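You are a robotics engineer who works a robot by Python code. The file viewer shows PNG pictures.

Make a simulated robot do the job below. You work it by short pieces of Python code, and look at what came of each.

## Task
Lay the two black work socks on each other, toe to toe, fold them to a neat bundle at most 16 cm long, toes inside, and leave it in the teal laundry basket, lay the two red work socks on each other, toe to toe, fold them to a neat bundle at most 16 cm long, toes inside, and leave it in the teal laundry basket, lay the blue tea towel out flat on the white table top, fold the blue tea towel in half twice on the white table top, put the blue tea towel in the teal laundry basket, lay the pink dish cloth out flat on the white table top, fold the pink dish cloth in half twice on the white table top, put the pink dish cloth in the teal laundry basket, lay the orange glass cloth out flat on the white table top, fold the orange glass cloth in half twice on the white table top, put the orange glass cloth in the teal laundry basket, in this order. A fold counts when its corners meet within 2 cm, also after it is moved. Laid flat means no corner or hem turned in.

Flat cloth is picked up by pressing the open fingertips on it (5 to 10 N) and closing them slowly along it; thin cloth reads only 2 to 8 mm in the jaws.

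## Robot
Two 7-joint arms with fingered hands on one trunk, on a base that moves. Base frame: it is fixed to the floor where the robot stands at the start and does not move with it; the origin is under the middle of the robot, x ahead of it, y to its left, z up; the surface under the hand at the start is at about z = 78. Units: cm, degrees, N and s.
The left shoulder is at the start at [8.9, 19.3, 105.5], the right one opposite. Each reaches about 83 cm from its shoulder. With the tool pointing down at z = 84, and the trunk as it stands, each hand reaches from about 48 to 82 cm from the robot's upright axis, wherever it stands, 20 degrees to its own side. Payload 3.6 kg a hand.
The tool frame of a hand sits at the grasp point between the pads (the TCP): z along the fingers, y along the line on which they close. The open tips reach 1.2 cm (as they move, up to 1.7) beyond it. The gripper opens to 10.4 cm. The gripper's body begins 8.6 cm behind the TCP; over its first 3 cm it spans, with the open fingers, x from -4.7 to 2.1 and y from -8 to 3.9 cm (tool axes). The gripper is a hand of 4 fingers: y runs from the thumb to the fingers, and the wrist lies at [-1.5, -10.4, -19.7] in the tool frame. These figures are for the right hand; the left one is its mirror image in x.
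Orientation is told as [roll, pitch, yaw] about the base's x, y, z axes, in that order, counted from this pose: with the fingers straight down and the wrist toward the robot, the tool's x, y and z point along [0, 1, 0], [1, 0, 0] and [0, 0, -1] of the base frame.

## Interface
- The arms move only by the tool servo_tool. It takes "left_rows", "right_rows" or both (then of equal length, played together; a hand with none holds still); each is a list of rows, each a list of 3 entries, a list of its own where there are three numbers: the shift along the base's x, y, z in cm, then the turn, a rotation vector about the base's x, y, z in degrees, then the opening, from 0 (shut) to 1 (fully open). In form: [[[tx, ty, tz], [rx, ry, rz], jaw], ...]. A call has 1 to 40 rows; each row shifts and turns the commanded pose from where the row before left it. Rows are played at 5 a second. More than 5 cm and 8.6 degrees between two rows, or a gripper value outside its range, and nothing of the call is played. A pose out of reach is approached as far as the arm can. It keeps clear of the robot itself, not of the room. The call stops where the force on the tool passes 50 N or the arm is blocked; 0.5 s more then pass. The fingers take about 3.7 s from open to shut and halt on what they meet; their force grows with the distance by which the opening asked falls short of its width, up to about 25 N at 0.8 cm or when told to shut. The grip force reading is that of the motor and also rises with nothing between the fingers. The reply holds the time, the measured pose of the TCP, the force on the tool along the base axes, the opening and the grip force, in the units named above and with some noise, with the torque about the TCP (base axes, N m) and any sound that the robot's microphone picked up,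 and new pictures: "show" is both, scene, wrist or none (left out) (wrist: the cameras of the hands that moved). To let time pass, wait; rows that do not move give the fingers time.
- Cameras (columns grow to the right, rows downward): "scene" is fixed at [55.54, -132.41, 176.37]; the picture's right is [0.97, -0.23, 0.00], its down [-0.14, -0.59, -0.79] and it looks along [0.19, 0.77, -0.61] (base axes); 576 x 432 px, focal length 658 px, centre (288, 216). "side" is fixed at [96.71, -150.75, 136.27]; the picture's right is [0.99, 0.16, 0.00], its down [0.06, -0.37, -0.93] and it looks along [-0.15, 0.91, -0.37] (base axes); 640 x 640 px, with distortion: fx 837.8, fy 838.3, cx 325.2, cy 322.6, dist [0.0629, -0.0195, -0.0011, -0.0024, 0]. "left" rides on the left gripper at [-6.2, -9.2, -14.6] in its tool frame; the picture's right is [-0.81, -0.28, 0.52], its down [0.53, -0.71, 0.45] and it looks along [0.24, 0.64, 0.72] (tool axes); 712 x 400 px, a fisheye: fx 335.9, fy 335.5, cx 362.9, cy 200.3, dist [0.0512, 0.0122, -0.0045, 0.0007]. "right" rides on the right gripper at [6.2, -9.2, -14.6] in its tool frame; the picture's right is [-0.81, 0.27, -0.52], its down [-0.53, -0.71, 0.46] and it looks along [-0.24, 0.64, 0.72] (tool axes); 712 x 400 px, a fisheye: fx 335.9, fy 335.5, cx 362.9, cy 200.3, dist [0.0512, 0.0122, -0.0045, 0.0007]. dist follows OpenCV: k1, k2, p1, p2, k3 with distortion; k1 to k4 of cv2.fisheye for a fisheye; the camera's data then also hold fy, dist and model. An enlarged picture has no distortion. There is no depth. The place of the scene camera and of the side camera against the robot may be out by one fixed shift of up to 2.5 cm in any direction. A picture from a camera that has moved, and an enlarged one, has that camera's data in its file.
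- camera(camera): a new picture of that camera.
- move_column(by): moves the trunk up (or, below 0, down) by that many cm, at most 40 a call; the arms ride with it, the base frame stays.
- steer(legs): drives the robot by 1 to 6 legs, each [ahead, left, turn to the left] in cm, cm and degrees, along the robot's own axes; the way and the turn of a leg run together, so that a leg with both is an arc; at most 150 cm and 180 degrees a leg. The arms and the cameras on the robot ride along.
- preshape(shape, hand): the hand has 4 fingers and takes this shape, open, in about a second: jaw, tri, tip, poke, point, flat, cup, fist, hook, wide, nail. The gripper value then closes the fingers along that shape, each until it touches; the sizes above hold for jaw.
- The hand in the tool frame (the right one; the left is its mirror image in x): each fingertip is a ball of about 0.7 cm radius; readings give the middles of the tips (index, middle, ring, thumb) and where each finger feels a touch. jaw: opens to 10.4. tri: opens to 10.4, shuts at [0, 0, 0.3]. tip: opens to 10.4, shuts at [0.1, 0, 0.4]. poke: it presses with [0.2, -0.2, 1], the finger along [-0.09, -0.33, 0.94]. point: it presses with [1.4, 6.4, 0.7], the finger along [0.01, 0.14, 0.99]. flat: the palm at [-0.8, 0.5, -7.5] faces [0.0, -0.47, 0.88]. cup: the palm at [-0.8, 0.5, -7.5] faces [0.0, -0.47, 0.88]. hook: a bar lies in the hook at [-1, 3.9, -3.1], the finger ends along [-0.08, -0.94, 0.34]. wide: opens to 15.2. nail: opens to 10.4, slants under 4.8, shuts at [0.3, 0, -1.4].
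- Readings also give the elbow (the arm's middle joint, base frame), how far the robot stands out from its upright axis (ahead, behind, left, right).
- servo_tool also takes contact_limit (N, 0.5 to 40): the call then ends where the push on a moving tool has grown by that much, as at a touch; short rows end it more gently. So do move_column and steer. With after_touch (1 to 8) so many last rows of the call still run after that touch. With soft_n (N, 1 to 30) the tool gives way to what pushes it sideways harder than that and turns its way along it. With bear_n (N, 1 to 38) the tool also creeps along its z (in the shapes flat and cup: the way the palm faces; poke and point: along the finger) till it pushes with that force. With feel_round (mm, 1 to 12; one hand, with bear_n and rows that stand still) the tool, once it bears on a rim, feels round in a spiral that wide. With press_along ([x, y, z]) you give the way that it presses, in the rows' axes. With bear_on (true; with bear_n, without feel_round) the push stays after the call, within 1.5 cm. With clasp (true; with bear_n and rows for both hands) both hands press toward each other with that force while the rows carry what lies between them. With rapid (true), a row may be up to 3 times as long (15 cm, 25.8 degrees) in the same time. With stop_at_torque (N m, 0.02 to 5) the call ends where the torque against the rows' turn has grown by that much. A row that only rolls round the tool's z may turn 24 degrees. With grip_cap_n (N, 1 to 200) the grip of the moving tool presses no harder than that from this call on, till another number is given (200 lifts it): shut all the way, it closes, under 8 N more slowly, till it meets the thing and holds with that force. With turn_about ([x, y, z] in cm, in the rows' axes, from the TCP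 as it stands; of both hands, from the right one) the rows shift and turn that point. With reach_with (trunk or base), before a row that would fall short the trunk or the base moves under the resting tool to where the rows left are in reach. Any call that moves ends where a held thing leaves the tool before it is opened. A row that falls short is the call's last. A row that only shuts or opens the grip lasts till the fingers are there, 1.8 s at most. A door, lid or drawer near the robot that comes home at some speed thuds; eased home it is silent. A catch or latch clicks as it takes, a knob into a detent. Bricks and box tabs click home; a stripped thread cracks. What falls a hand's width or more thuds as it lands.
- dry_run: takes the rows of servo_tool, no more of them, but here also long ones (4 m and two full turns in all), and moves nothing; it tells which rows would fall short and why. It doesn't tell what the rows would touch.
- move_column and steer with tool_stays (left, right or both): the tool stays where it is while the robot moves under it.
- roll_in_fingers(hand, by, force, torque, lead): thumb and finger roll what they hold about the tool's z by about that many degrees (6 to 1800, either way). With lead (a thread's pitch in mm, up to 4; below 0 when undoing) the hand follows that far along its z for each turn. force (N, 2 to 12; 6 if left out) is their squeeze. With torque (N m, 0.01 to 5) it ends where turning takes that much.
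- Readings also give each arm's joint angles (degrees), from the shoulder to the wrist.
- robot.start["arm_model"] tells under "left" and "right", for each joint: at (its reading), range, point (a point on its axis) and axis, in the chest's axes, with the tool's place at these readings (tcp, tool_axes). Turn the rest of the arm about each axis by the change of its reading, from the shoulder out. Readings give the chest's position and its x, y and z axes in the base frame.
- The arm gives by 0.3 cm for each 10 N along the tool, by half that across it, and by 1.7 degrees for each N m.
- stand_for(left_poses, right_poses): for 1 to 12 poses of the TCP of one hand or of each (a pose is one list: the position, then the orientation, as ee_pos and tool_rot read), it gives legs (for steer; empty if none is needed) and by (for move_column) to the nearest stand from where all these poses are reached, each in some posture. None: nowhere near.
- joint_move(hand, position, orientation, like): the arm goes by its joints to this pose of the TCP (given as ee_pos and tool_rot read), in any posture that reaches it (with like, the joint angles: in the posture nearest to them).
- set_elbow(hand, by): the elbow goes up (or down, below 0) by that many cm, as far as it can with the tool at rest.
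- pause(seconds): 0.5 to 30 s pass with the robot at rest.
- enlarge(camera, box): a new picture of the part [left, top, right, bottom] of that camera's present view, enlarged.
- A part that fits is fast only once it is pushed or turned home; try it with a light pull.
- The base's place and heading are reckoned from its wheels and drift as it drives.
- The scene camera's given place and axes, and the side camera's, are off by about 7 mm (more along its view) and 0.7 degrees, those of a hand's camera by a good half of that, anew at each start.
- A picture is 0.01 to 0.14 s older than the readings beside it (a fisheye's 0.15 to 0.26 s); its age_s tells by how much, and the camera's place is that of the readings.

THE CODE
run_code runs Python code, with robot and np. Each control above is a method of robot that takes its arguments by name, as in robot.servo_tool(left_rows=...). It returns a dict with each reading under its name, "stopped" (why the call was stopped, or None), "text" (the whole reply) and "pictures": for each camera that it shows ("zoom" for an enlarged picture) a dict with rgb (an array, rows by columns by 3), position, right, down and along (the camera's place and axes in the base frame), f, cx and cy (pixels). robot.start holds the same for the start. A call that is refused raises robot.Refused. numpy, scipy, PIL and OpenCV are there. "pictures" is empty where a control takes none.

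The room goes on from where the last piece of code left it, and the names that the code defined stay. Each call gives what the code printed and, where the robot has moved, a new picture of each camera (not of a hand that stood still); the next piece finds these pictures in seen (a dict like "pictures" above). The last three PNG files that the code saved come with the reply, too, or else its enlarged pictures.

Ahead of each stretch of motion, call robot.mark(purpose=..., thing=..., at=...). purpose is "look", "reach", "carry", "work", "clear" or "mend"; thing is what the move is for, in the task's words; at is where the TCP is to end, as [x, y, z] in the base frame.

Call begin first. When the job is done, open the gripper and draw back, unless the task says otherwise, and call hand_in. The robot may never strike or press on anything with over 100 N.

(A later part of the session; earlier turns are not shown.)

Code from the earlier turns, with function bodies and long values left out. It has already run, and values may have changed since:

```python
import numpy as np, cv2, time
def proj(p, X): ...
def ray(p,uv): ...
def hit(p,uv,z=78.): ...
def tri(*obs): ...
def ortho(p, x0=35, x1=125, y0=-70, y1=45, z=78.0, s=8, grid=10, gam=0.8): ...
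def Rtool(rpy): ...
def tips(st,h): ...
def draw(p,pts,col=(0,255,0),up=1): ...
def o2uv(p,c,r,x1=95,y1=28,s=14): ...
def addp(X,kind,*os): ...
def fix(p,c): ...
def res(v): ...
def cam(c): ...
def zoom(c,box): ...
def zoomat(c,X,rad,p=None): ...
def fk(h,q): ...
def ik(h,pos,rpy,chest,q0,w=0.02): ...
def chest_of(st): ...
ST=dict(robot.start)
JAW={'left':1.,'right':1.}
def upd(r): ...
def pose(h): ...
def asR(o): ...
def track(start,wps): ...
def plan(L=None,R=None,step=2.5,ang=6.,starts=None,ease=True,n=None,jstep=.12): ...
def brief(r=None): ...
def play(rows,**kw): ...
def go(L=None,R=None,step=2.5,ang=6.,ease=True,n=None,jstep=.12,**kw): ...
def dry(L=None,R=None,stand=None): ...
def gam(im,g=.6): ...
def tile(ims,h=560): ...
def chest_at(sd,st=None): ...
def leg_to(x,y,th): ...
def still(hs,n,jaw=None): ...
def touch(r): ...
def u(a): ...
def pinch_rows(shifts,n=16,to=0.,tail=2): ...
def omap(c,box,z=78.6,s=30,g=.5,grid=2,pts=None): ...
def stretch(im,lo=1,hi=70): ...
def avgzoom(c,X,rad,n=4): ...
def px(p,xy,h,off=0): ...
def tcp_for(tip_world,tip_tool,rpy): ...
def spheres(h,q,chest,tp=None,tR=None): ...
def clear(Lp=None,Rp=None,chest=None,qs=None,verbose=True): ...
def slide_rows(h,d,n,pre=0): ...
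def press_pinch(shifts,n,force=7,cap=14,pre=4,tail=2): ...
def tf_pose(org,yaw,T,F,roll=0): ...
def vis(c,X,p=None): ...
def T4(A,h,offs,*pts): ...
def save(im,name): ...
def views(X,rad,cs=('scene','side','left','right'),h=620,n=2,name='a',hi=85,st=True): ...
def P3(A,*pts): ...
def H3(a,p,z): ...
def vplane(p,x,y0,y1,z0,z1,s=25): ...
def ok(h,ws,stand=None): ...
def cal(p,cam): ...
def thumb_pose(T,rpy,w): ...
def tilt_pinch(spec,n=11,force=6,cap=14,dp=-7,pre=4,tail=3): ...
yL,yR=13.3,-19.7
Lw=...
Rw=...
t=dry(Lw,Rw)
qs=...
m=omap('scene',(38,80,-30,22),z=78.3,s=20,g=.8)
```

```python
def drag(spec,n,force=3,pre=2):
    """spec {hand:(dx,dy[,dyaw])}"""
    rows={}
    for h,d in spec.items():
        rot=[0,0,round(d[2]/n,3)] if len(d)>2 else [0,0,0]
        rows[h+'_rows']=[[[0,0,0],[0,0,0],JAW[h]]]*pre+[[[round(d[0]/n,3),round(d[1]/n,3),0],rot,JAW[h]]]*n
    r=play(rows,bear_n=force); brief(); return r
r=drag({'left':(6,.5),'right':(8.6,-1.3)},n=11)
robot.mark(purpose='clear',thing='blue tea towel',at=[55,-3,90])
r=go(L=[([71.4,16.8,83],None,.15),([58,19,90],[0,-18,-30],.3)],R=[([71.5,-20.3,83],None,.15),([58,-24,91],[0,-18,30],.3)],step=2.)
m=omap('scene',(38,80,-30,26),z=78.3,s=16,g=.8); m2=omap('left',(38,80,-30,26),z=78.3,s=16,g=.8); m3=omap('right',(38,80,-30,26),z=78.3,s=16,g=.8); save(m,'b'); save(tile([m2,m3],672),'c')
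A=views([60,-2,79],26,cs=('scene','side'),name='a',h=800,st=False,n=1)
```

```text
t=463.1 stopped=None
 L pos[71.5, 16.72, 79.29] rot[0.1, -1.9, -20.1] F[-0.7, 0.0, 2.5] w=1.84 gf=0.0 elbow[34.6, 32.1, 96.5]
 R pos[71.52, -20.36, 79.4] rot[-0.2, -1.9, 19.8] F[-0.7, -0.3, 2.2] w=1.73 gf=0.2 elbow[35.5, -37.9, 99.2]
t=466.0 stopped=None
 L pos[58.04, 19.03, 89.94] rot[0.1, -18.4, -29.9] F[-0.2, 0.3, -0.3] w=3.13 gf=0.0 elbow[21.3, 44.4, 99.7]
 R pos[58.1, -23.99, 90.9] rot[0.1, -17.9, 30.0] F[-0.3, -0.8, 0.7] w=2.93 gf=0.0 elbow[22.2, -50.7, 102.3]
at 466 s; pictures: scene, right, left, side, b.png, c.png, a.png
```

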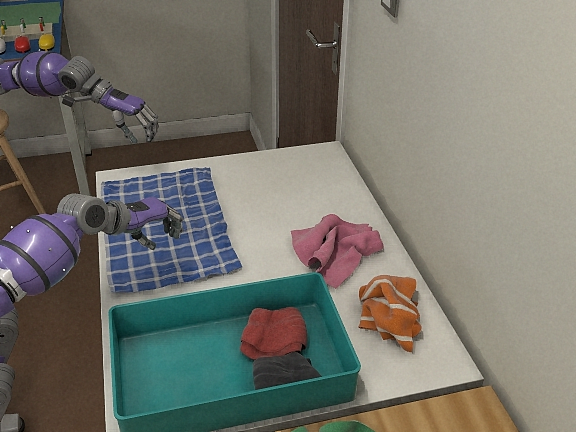

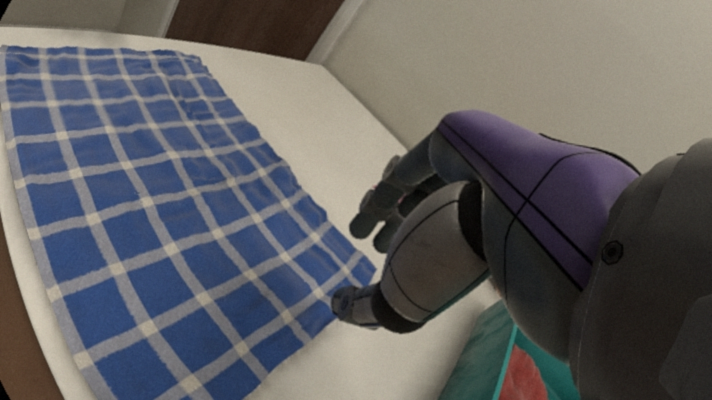

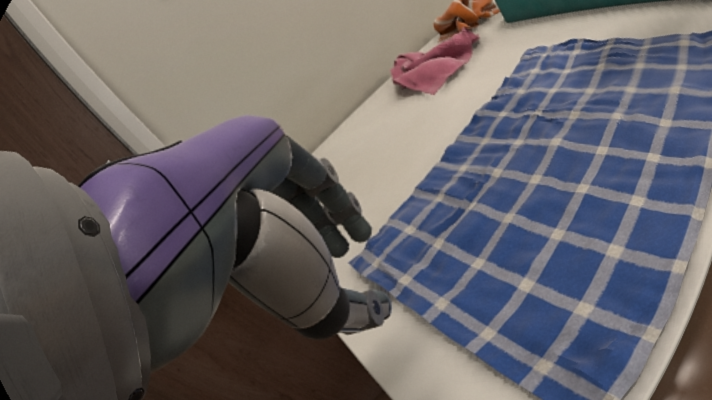

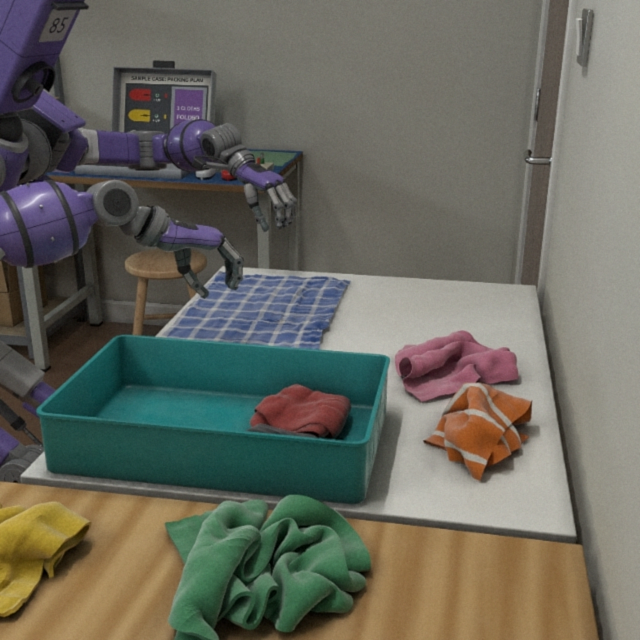

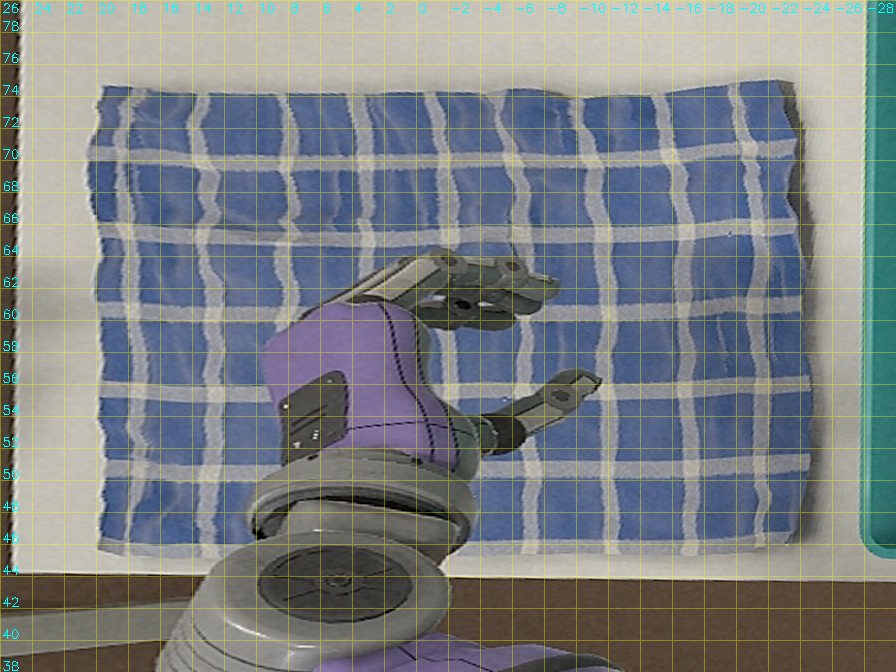

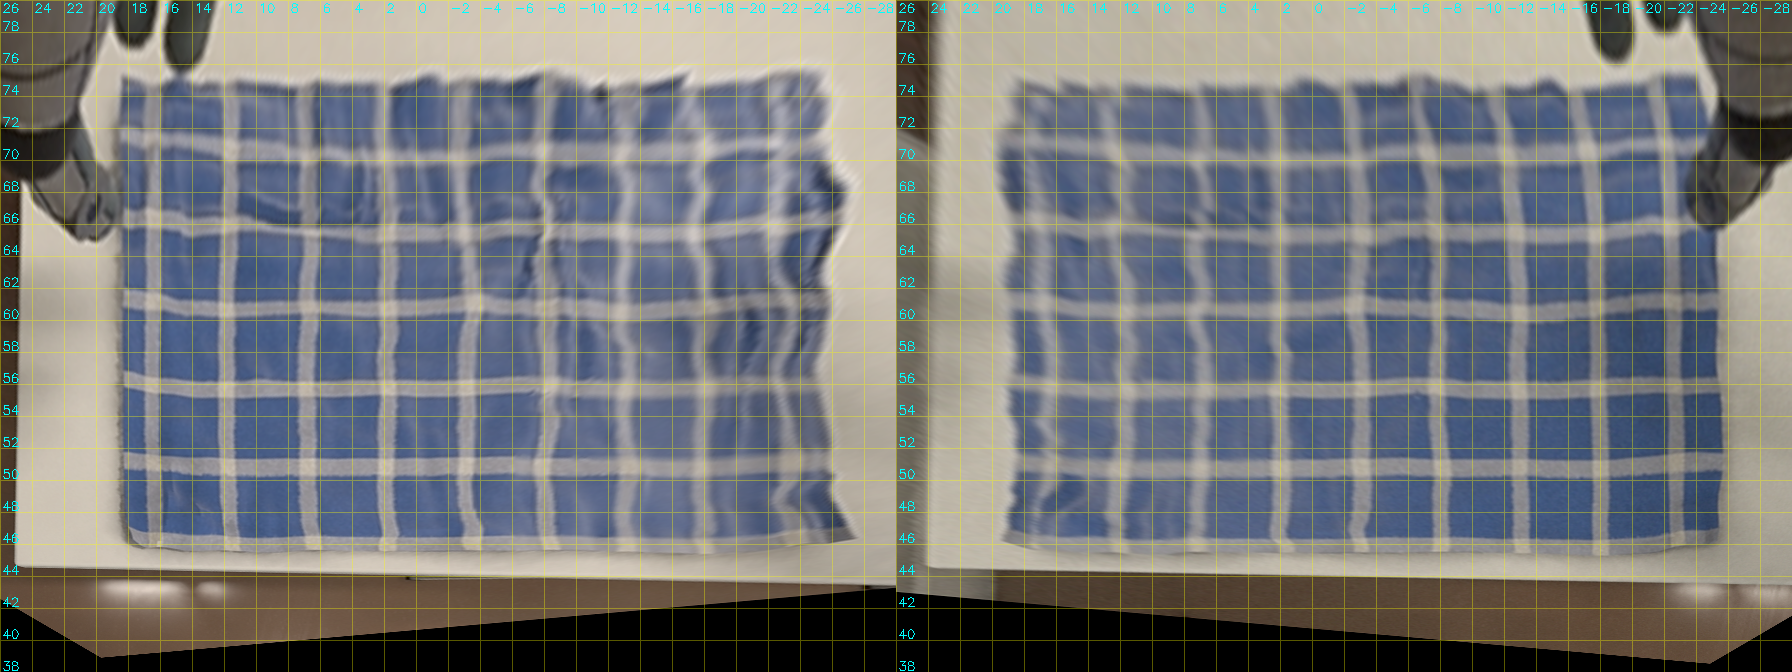

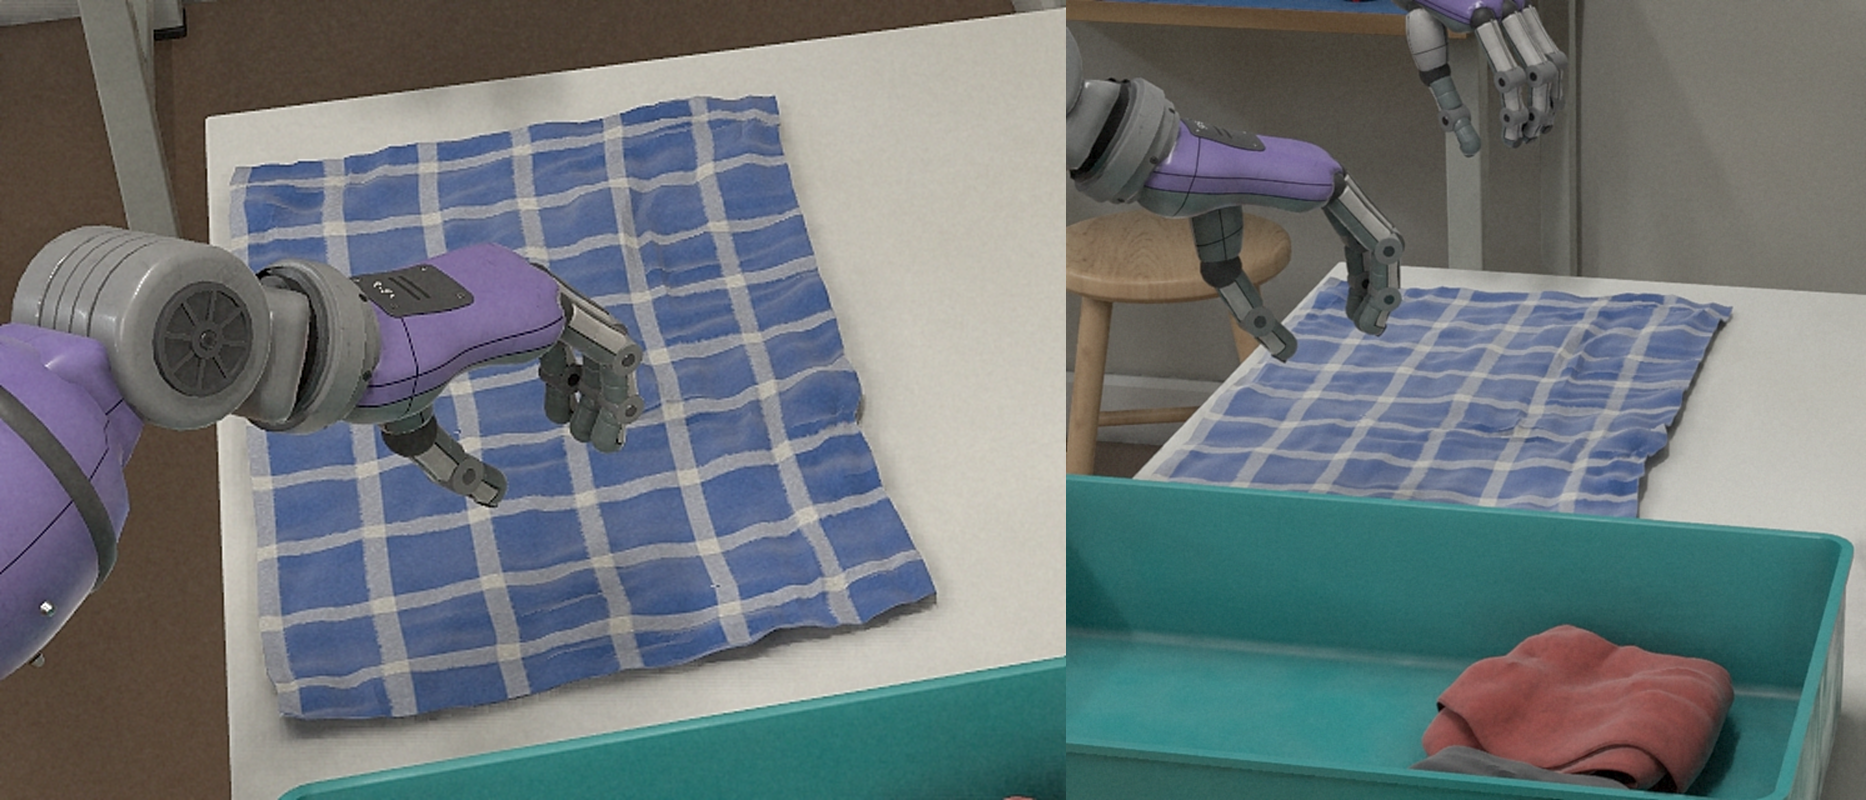

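```python
ims=[]
for X in ([46,18.5,78.3],[74.5,18.5,78.3],[74.8,-24.5,78.3],[46,-25,78.3]):
    ims.append(gam(avgzoom('scene',X,5,2)['rgb'],.8))
save(tile(ims,400),'a')
print(dry([([51,15,79.3],[0,-2,-25]),([46.5,15.2,79.3],[0,-2,-25]),([44,15.5,80.5],[0,-25,-32]),([41.5,16,77.5],[0,-48,-28]),([44.3,16,79.8],[0,-48,-28])],[([51,-21.8,79.3],[0,-2,25]),([45.8,-22,79.3],[0,-2,25]),([43.5,-22.4,80.5],[0,-25,32]),([40.7,-23,77.5],[0,-48,28]),([43.5,-23,79.8],[0,-48,28])])[:500])
```

```text
every row is in reach
left fingertips at the last pose, as now bent (base frame): [[45.6, 14.6, 81.2], [46.4, 16.1, 81.1], [46.9, 17.6, 81.5], [43.1, 16.6, 77.9]]
right fingertips at the last pose, as now bent (base frame): [[44.8, -21.6, 81.2], [45.5, -23.2, 81.2], [46.1, -24.7, 81.5], [42.3, -23.6, 77.9]]
at 466 s; pictures: scene, side, a.png
```

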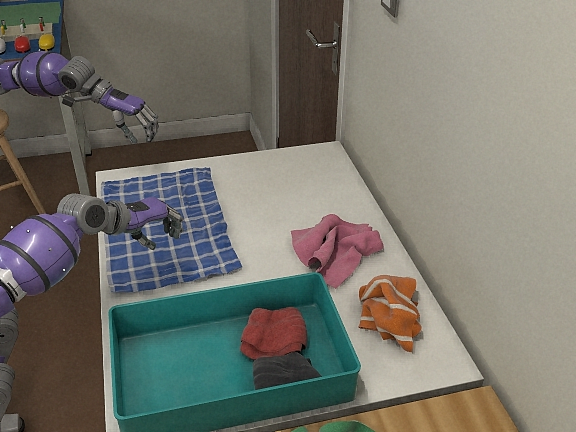

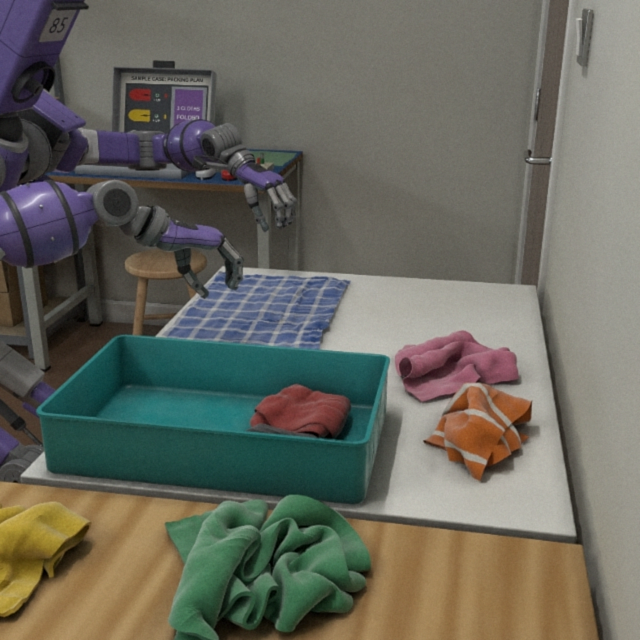

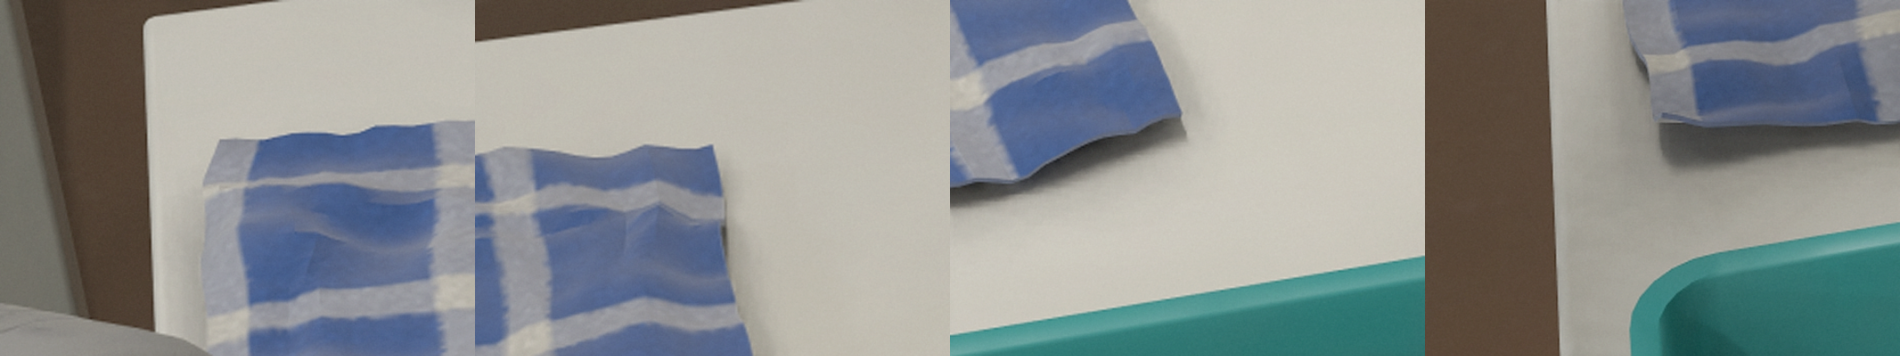

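```python
robot.mark(purpose='work',thing='blue tea towel',at=[44,-3,79.5])
r=go(L=[([51.3,15.1,82],[0,-3,-25],.15)],R=[([51.3,-21.9,82],[0,-3,25],.15)],step=2.)
r=go(L=[([51,15,79.35],[0,-2,-25],.15)],R=[([51,-21.8,79.4],[0,-2,25],.15)],step=.7,contact_limit=3)
r=drag({'left':(-4.4,.2),'right':(-5.1,-.2)},n=7)
r=go(L=[([46.2,15.3,81],[0,-6,-27],.17),([43.2,16.2,81.2],[0,-28,-33],.3)],R=[([45.5,-22.1,81],[0,-6,27],.17),([42.5,-23,81.2],[0,-28,33],.3)],step=1.2,ang=6)
A=views([43,16.5,77.5],6,cs=('scene','side','left','right'),name='a',h=600,st=True,n=1,hi=92)
B=views([42.5,-23,77.5],6,cs=('scene','side','left','right'),name='b',h=600,st=True,n=1,hi=92)
```

```text
t=468.1 stopped=None
 L pos[51.25, 15.14, 82.01] rot[0.0, -2.8, -24.7] F[0.0, 0.4, 0.0] w=1.58 gf=0.0 elbow[22.8, 43.1, 97.7]
 R pos[51.27, -21.9, 82.04] rot[0.0, -3.4, 25.1] F[0.3, -0.1, 0.1] w=1.78 gf=0.1 elbow[22.6, -50.2, 100.7]
t=470.3 stopped=stopped in row 6 (right hand): the force on the tool changed by as much as was asked; the commanded pose now lies on the row's line, as far along as the tool got
 L pos[51.04, 15.02, 79.33] rot[-0.1, -2.3, -25.3] F[-0.3, 0.2, 0.6] w=1.39 gf=0.1 elbow[22.59, 43.0, 96.7]
 R pos[50.97, -21.81, 79.41] rot[-0.1, -2.0, 25.1] F[0.4, -0.2, 0.5] w=1.35 gf=0.1 elbow[22.8, -49.9, 99.7]
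t=472.5 stopped=None
 L pos[46.67, 15.22, 79.26] rot[-0.1, -2.4, -25.3] F[0.9, 0.2, 4.7] w=1.69 gf=0.0 elbow[19.8, 44.5, 97.9]
 R pos[45.87, -22.0, 79.35] rot[0.1, -1.7, 25.1] F[1.1, -0.2, 3.0] w=1.55 gf=0.1 elbow[19.6, -51.5, 100.5]
t=474.6 stopped=None
 L pos[43.08, 16.16, 81.04] rot[0.0, -27.5, -32.7] F[0.1, 0.2, -0.1] w=3.02 gf=0.1 elbow[11.2, 47.3, 105.6]
 R pos[42.48, -23.09, 81.01] rot[0.2, -28.1, 32.7] F[-1.1, -1.0, 1.1] w=3.04 gf=0.0 elbow[9.8, -53.8, 105.4]
at 475 s; pictures: scene, right, left, side, a.png, b.png
```

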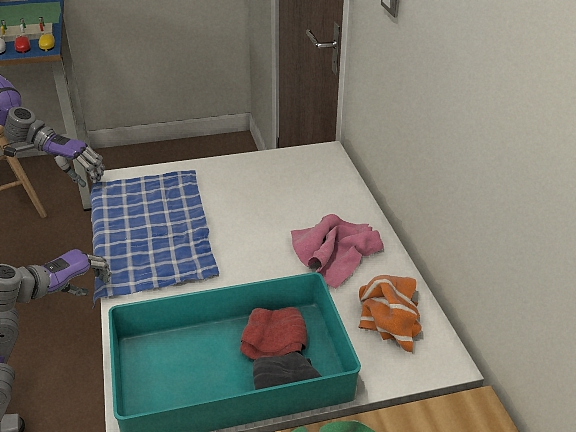

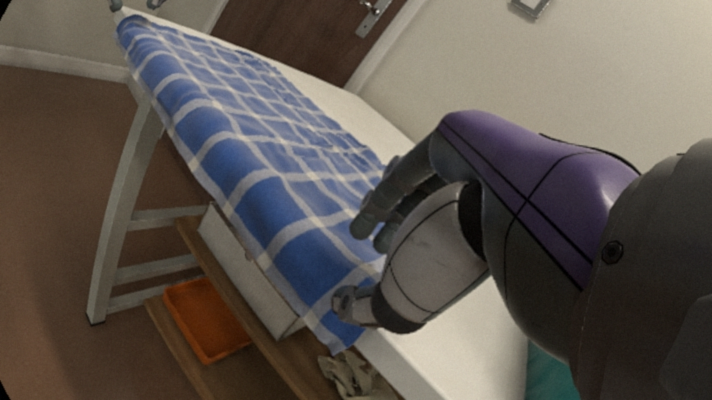

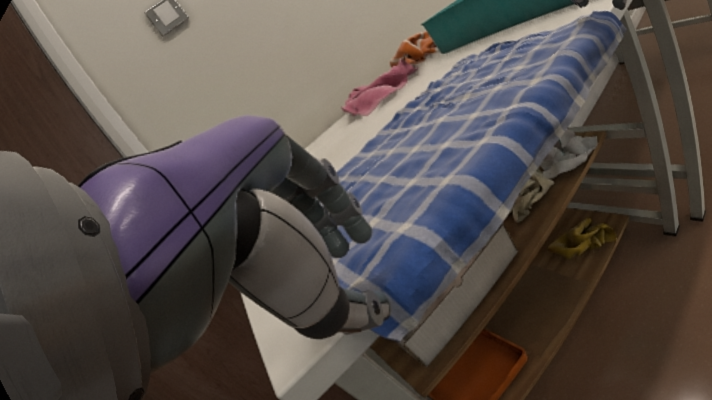

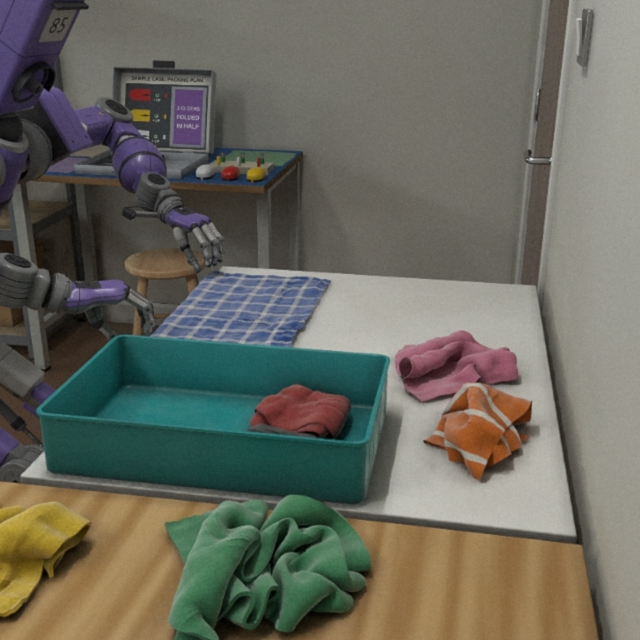

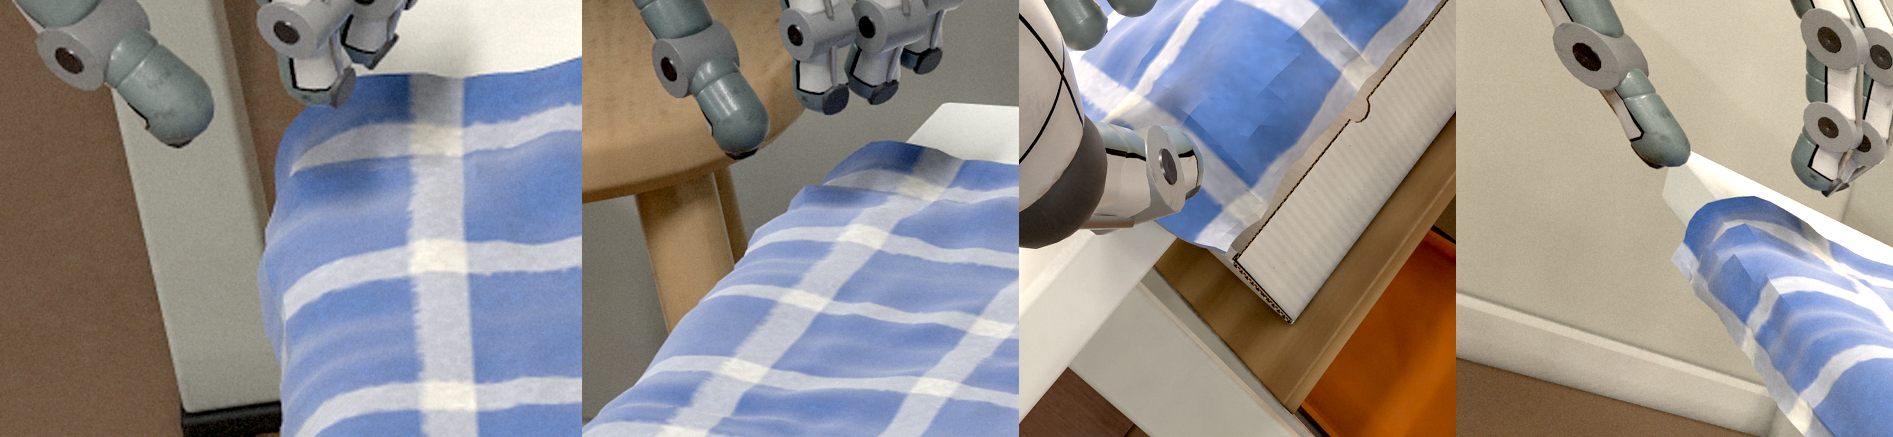

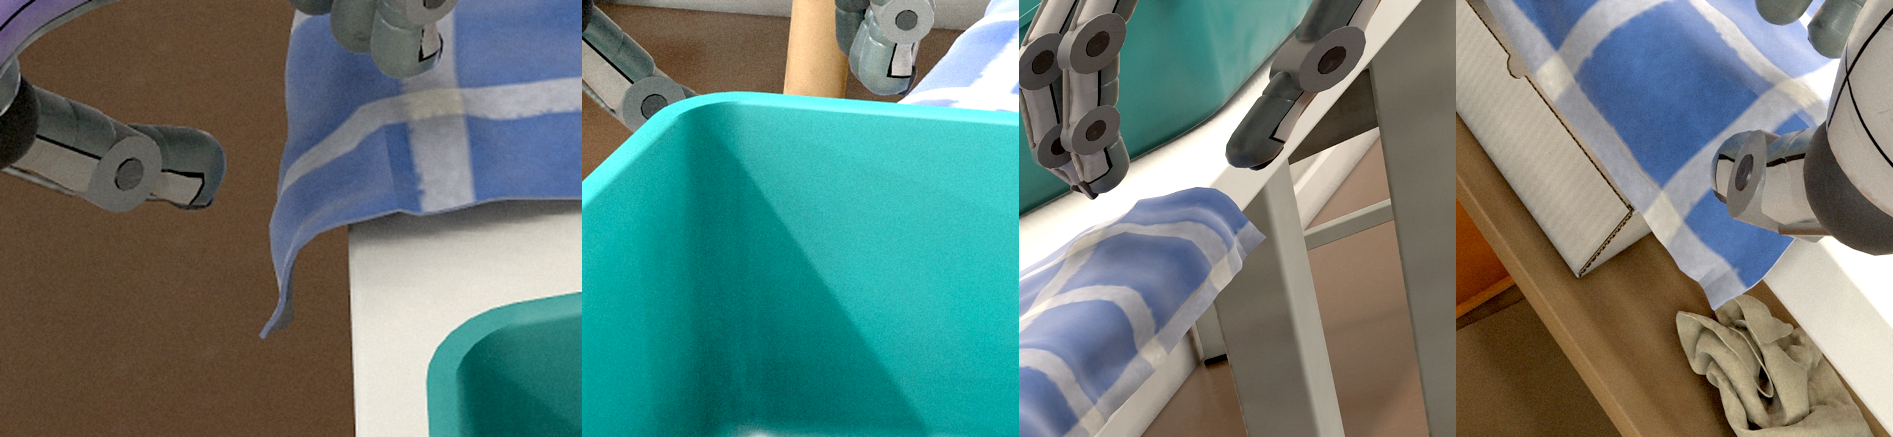

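```python
print('L tip',P3(A,None,None,(1229,251),(1672,261)),'L cross',P3(A,None,None,(1243,208),(1695,275)),'L cross2',P3(A,None,None,(1357,70),(1745,330)))
print('R tip',P3(B,None,None,(1265,235),(1711,308)),'R cross',P3(B,None,None,(1225,270),(1662,212)),'R cross2',P3(B,None,None,(1152,352),(1548,62)))
m=omap('left',(38,52,10,26),z=78.05,s=45,g=.8,grid=1); m2=omap('right',(38,52,-32,-16),z=78.05,s=45,g=.8,grid=1); save(tile([m,m2],630),'a')
```

```text
L tip (array([42.45, 17.4 , 75.67]), [0.03, 0.03]) L cross (array([42.78, 16.37, 75.84]), [0.0, 0.0]) L cross2 (array([42.53, 11.6 , 76.1 ]), [0.07, 0.07])
R tip (array([ 41.47, -25.38,  75.72]), [0.08, 0.08]) R cross (array([ 41.95, -22.87,  75.86]), [0.01, 0.01]) R cross2 (array([ 42.44, -17.56,  75.67]), [0.01, 0.01])
at 475 s; pictures: a.png
```

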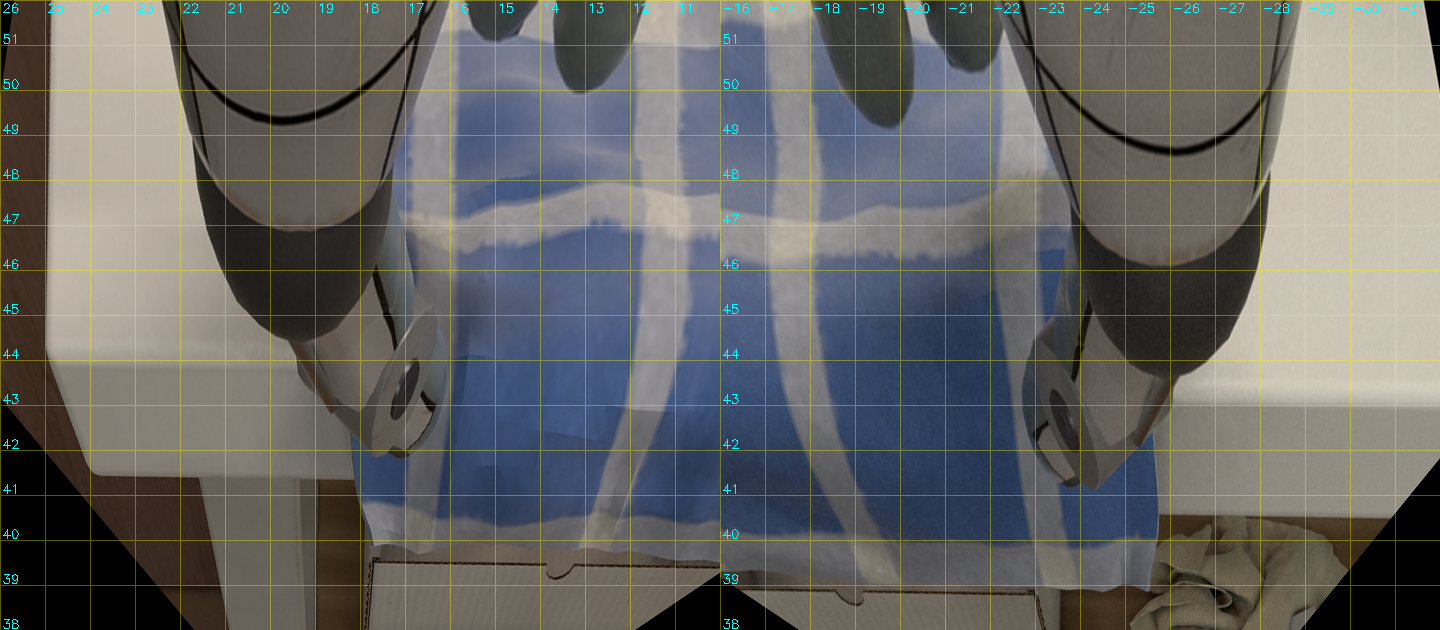

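```python
def edge_path(e,y,yaw):
    S=[(-4.2,78.3,-42,5.0,5),(-3.8,74.4,-52,5.6,0),(-.7,74.3,-52,5.6,0),(-1.3,75.9,-52,4.6,0),(-1.9,77.2,-52,3.4,0),(-1.1,77.9,-50,2.0,0),(-.95,78.5,-48,.3,0)]
    return [thumb_pose((e+a,y,z),[0,p,yaw+np.sign(yaw)*dy],w) for a,z,p,w,dy in S]
EL=edge_path(44.1,15.9,-28); ER=edge_path(43.25,-23.4,28)
t=dry(EL,ER); print(t[:500])
if t.startswith('every'):
    r=go(L=EL[:3],R=ER[:3],step=.8,ang=5,contact_limit=5); print(tips(ST,'left'),tips(ST,'right'),sep='\n')
    A=views([43,16.5,76],5,cs=('scene','left','right'),name='a',h=600,st=True,n=1,hi=92)
    B=views([42.5,-23,76],5,cs=('scene','left','right'),name='b',h=600,st=True,n=1,hi=92)
```

```text
every row is in reach
left fingertips at the last pose, as now bent (base frame): [[44.8, 14.4, 80.8], [45.6, 15.9, 80.8], [46.2, 17.5, 81.1], [42.4, 16.4, 77.5]]
right fingertips at the last pose, as now bent (base frame): [[43.9, -21.8, 80.8], [44.7, -23.3, 80.8], [45.3, -24.8, 81.1], [41.5, -23.8, 77.5]]
t=478.6 stopped=None
 L pos[45.19, 15.01, 77.29] rot[-0.1, -52.2, -28.0] F[0.0, 0.3, -0.1] w=5.47 gf=0.1 elbow[13.3, 46.2, 98.0]
 R pos[44.28, -22.44, 77.3] rot[-0.2, -51.6, 28.3] F[-3.0, -1.8, 1.9] w=5.4 gf=0.1 elbow[13.4, -52.9, 99.7]
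[[47.01286936 13.31512876 79.73995077]
 [47.84432041 14.86645748 79.82402421]
 [48.4157213  16.42060377 79.98598203]
 [43.38377452 15.87928748 74.30020255]]
[[ 46.0964292  -20.70279144  79.62873171]
 [ 46.9620203  -22.24662278  79.82170029]
 [ 47.45858326 -23.80628708  80.06122583]
 [ 42.52699847 -23.41899706  74.3486189 ]]
at 479 s; pictures: scene, right, left, side, a.png, b.png
```

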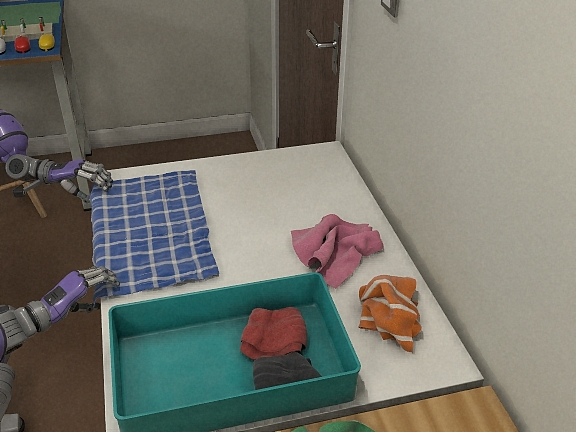

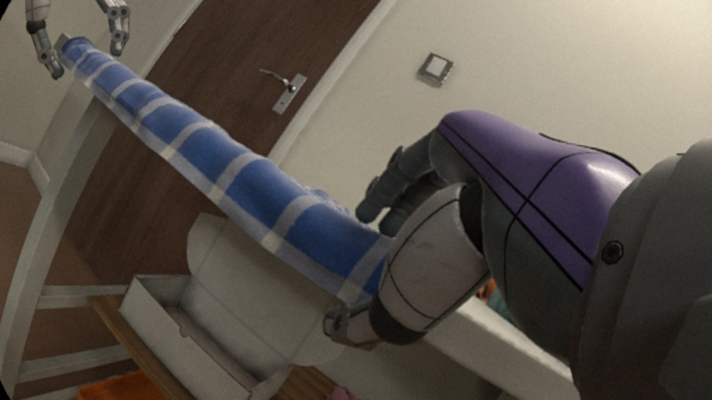

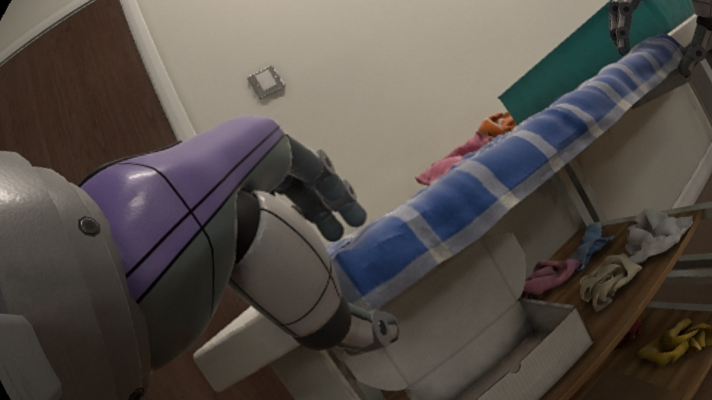

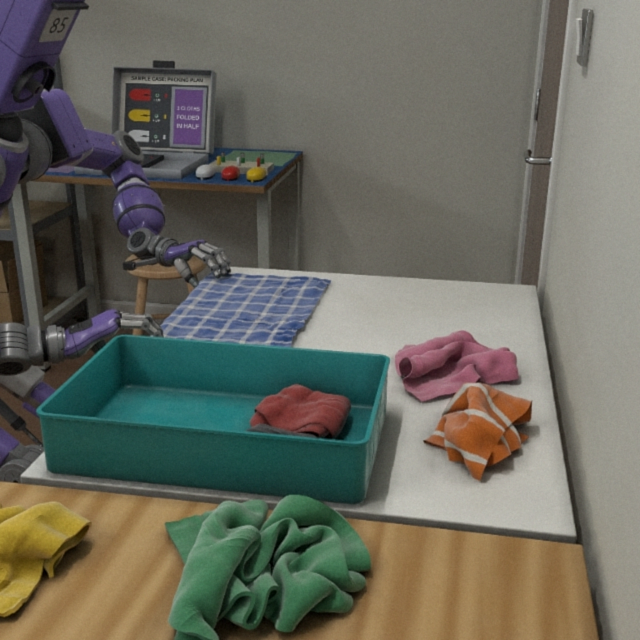

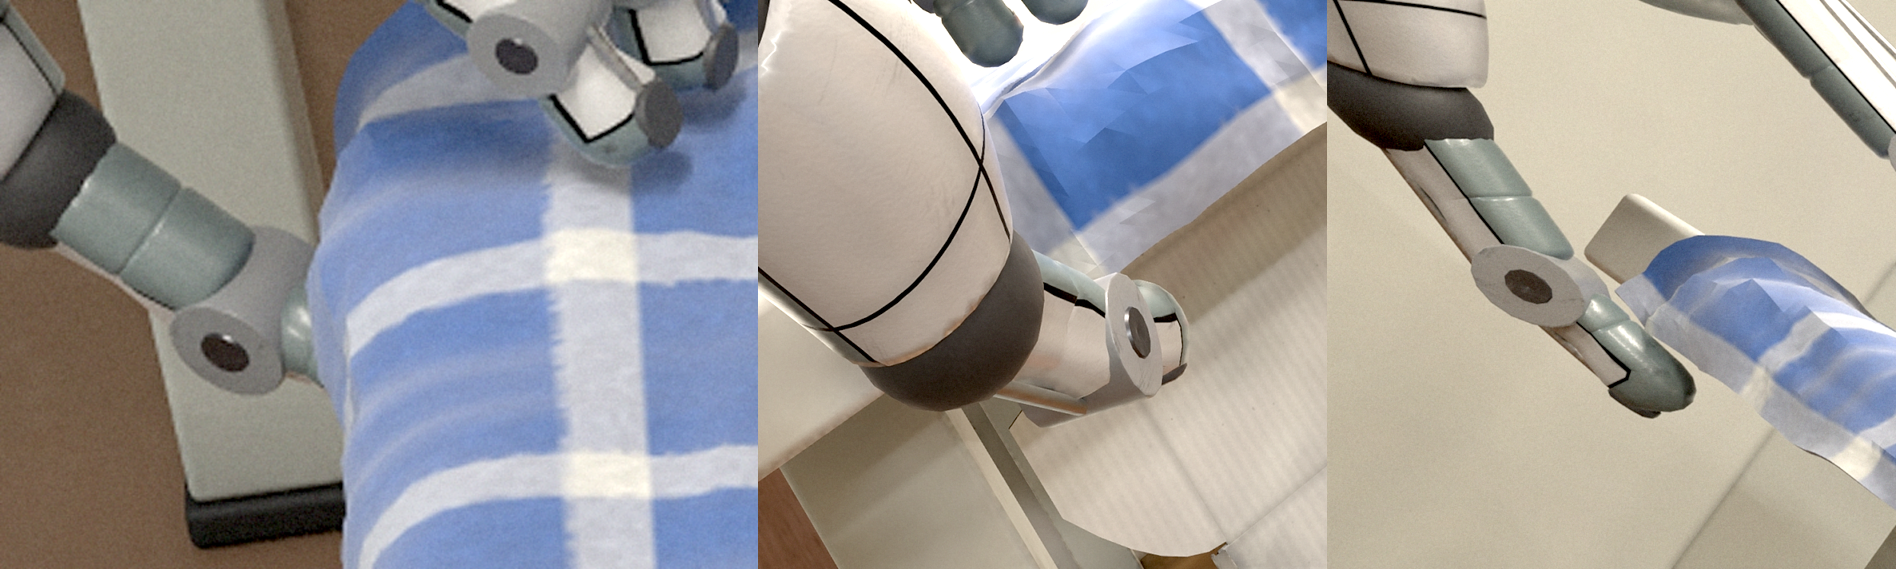

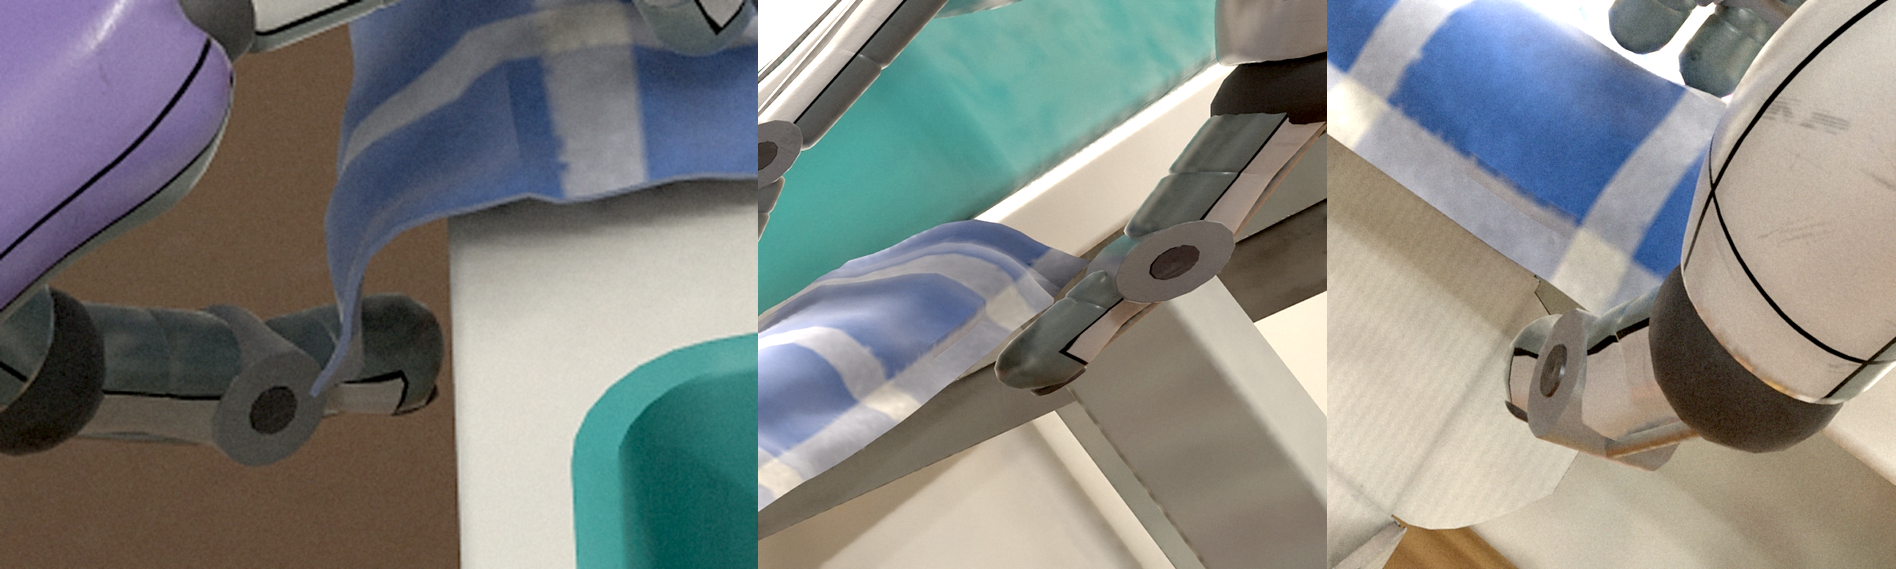

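```python
r=go(L=EL[3:6],R=ER[3:6],step=.4,ang=3,jstep=.05,ease=False); print(tips(ST,'left'),tips(ST,'right'),sep='\n')
A=views([43,16.5,78],5,cs=('scene','left','right'),name='a',h=600,st=True,n=1,hi=92)
B=views([42.5,-23,78],5,cs=('scene','left','right'),name='b',h=600,st=True,n=1,hi=92)
```

```text
t=481.0 stopped=None
 L pos[43.8, 15.42, 79.45] rot[-0.1, -50.3, -28.0] F[0.0, 0.2, 0.0] w=2.36 gf=13.6 elbow[12.3, 46.8, 100.7]
 R pos[42.97, -23.0, 79.41] rot[0.5, -50.3, 27.3] F[-2.6, -1.5, 1.8] w=2.34 gf=0.0 elbow[11.7, -53.4, 101.8]
[[44.46407106 14.36418108 80.33230156]
 [45.43936421 15.79368534 80.60344886]
 [45.87423895 17.3297591  80.58443949]
 [43.21624181 15.69641268 78.6729399 ]]
[[ 43.90586468 -21.77033737  80.47385483]
 [ 44.90022591 -23.31621382  80.62784102]
 [ 45.26874643 -24.84068658  80.83247593]
 [ 42.15923672 -23.43822246  77.86150913]]
at 482 s; pictures: scene, right, left, side, a.png, b.png
```

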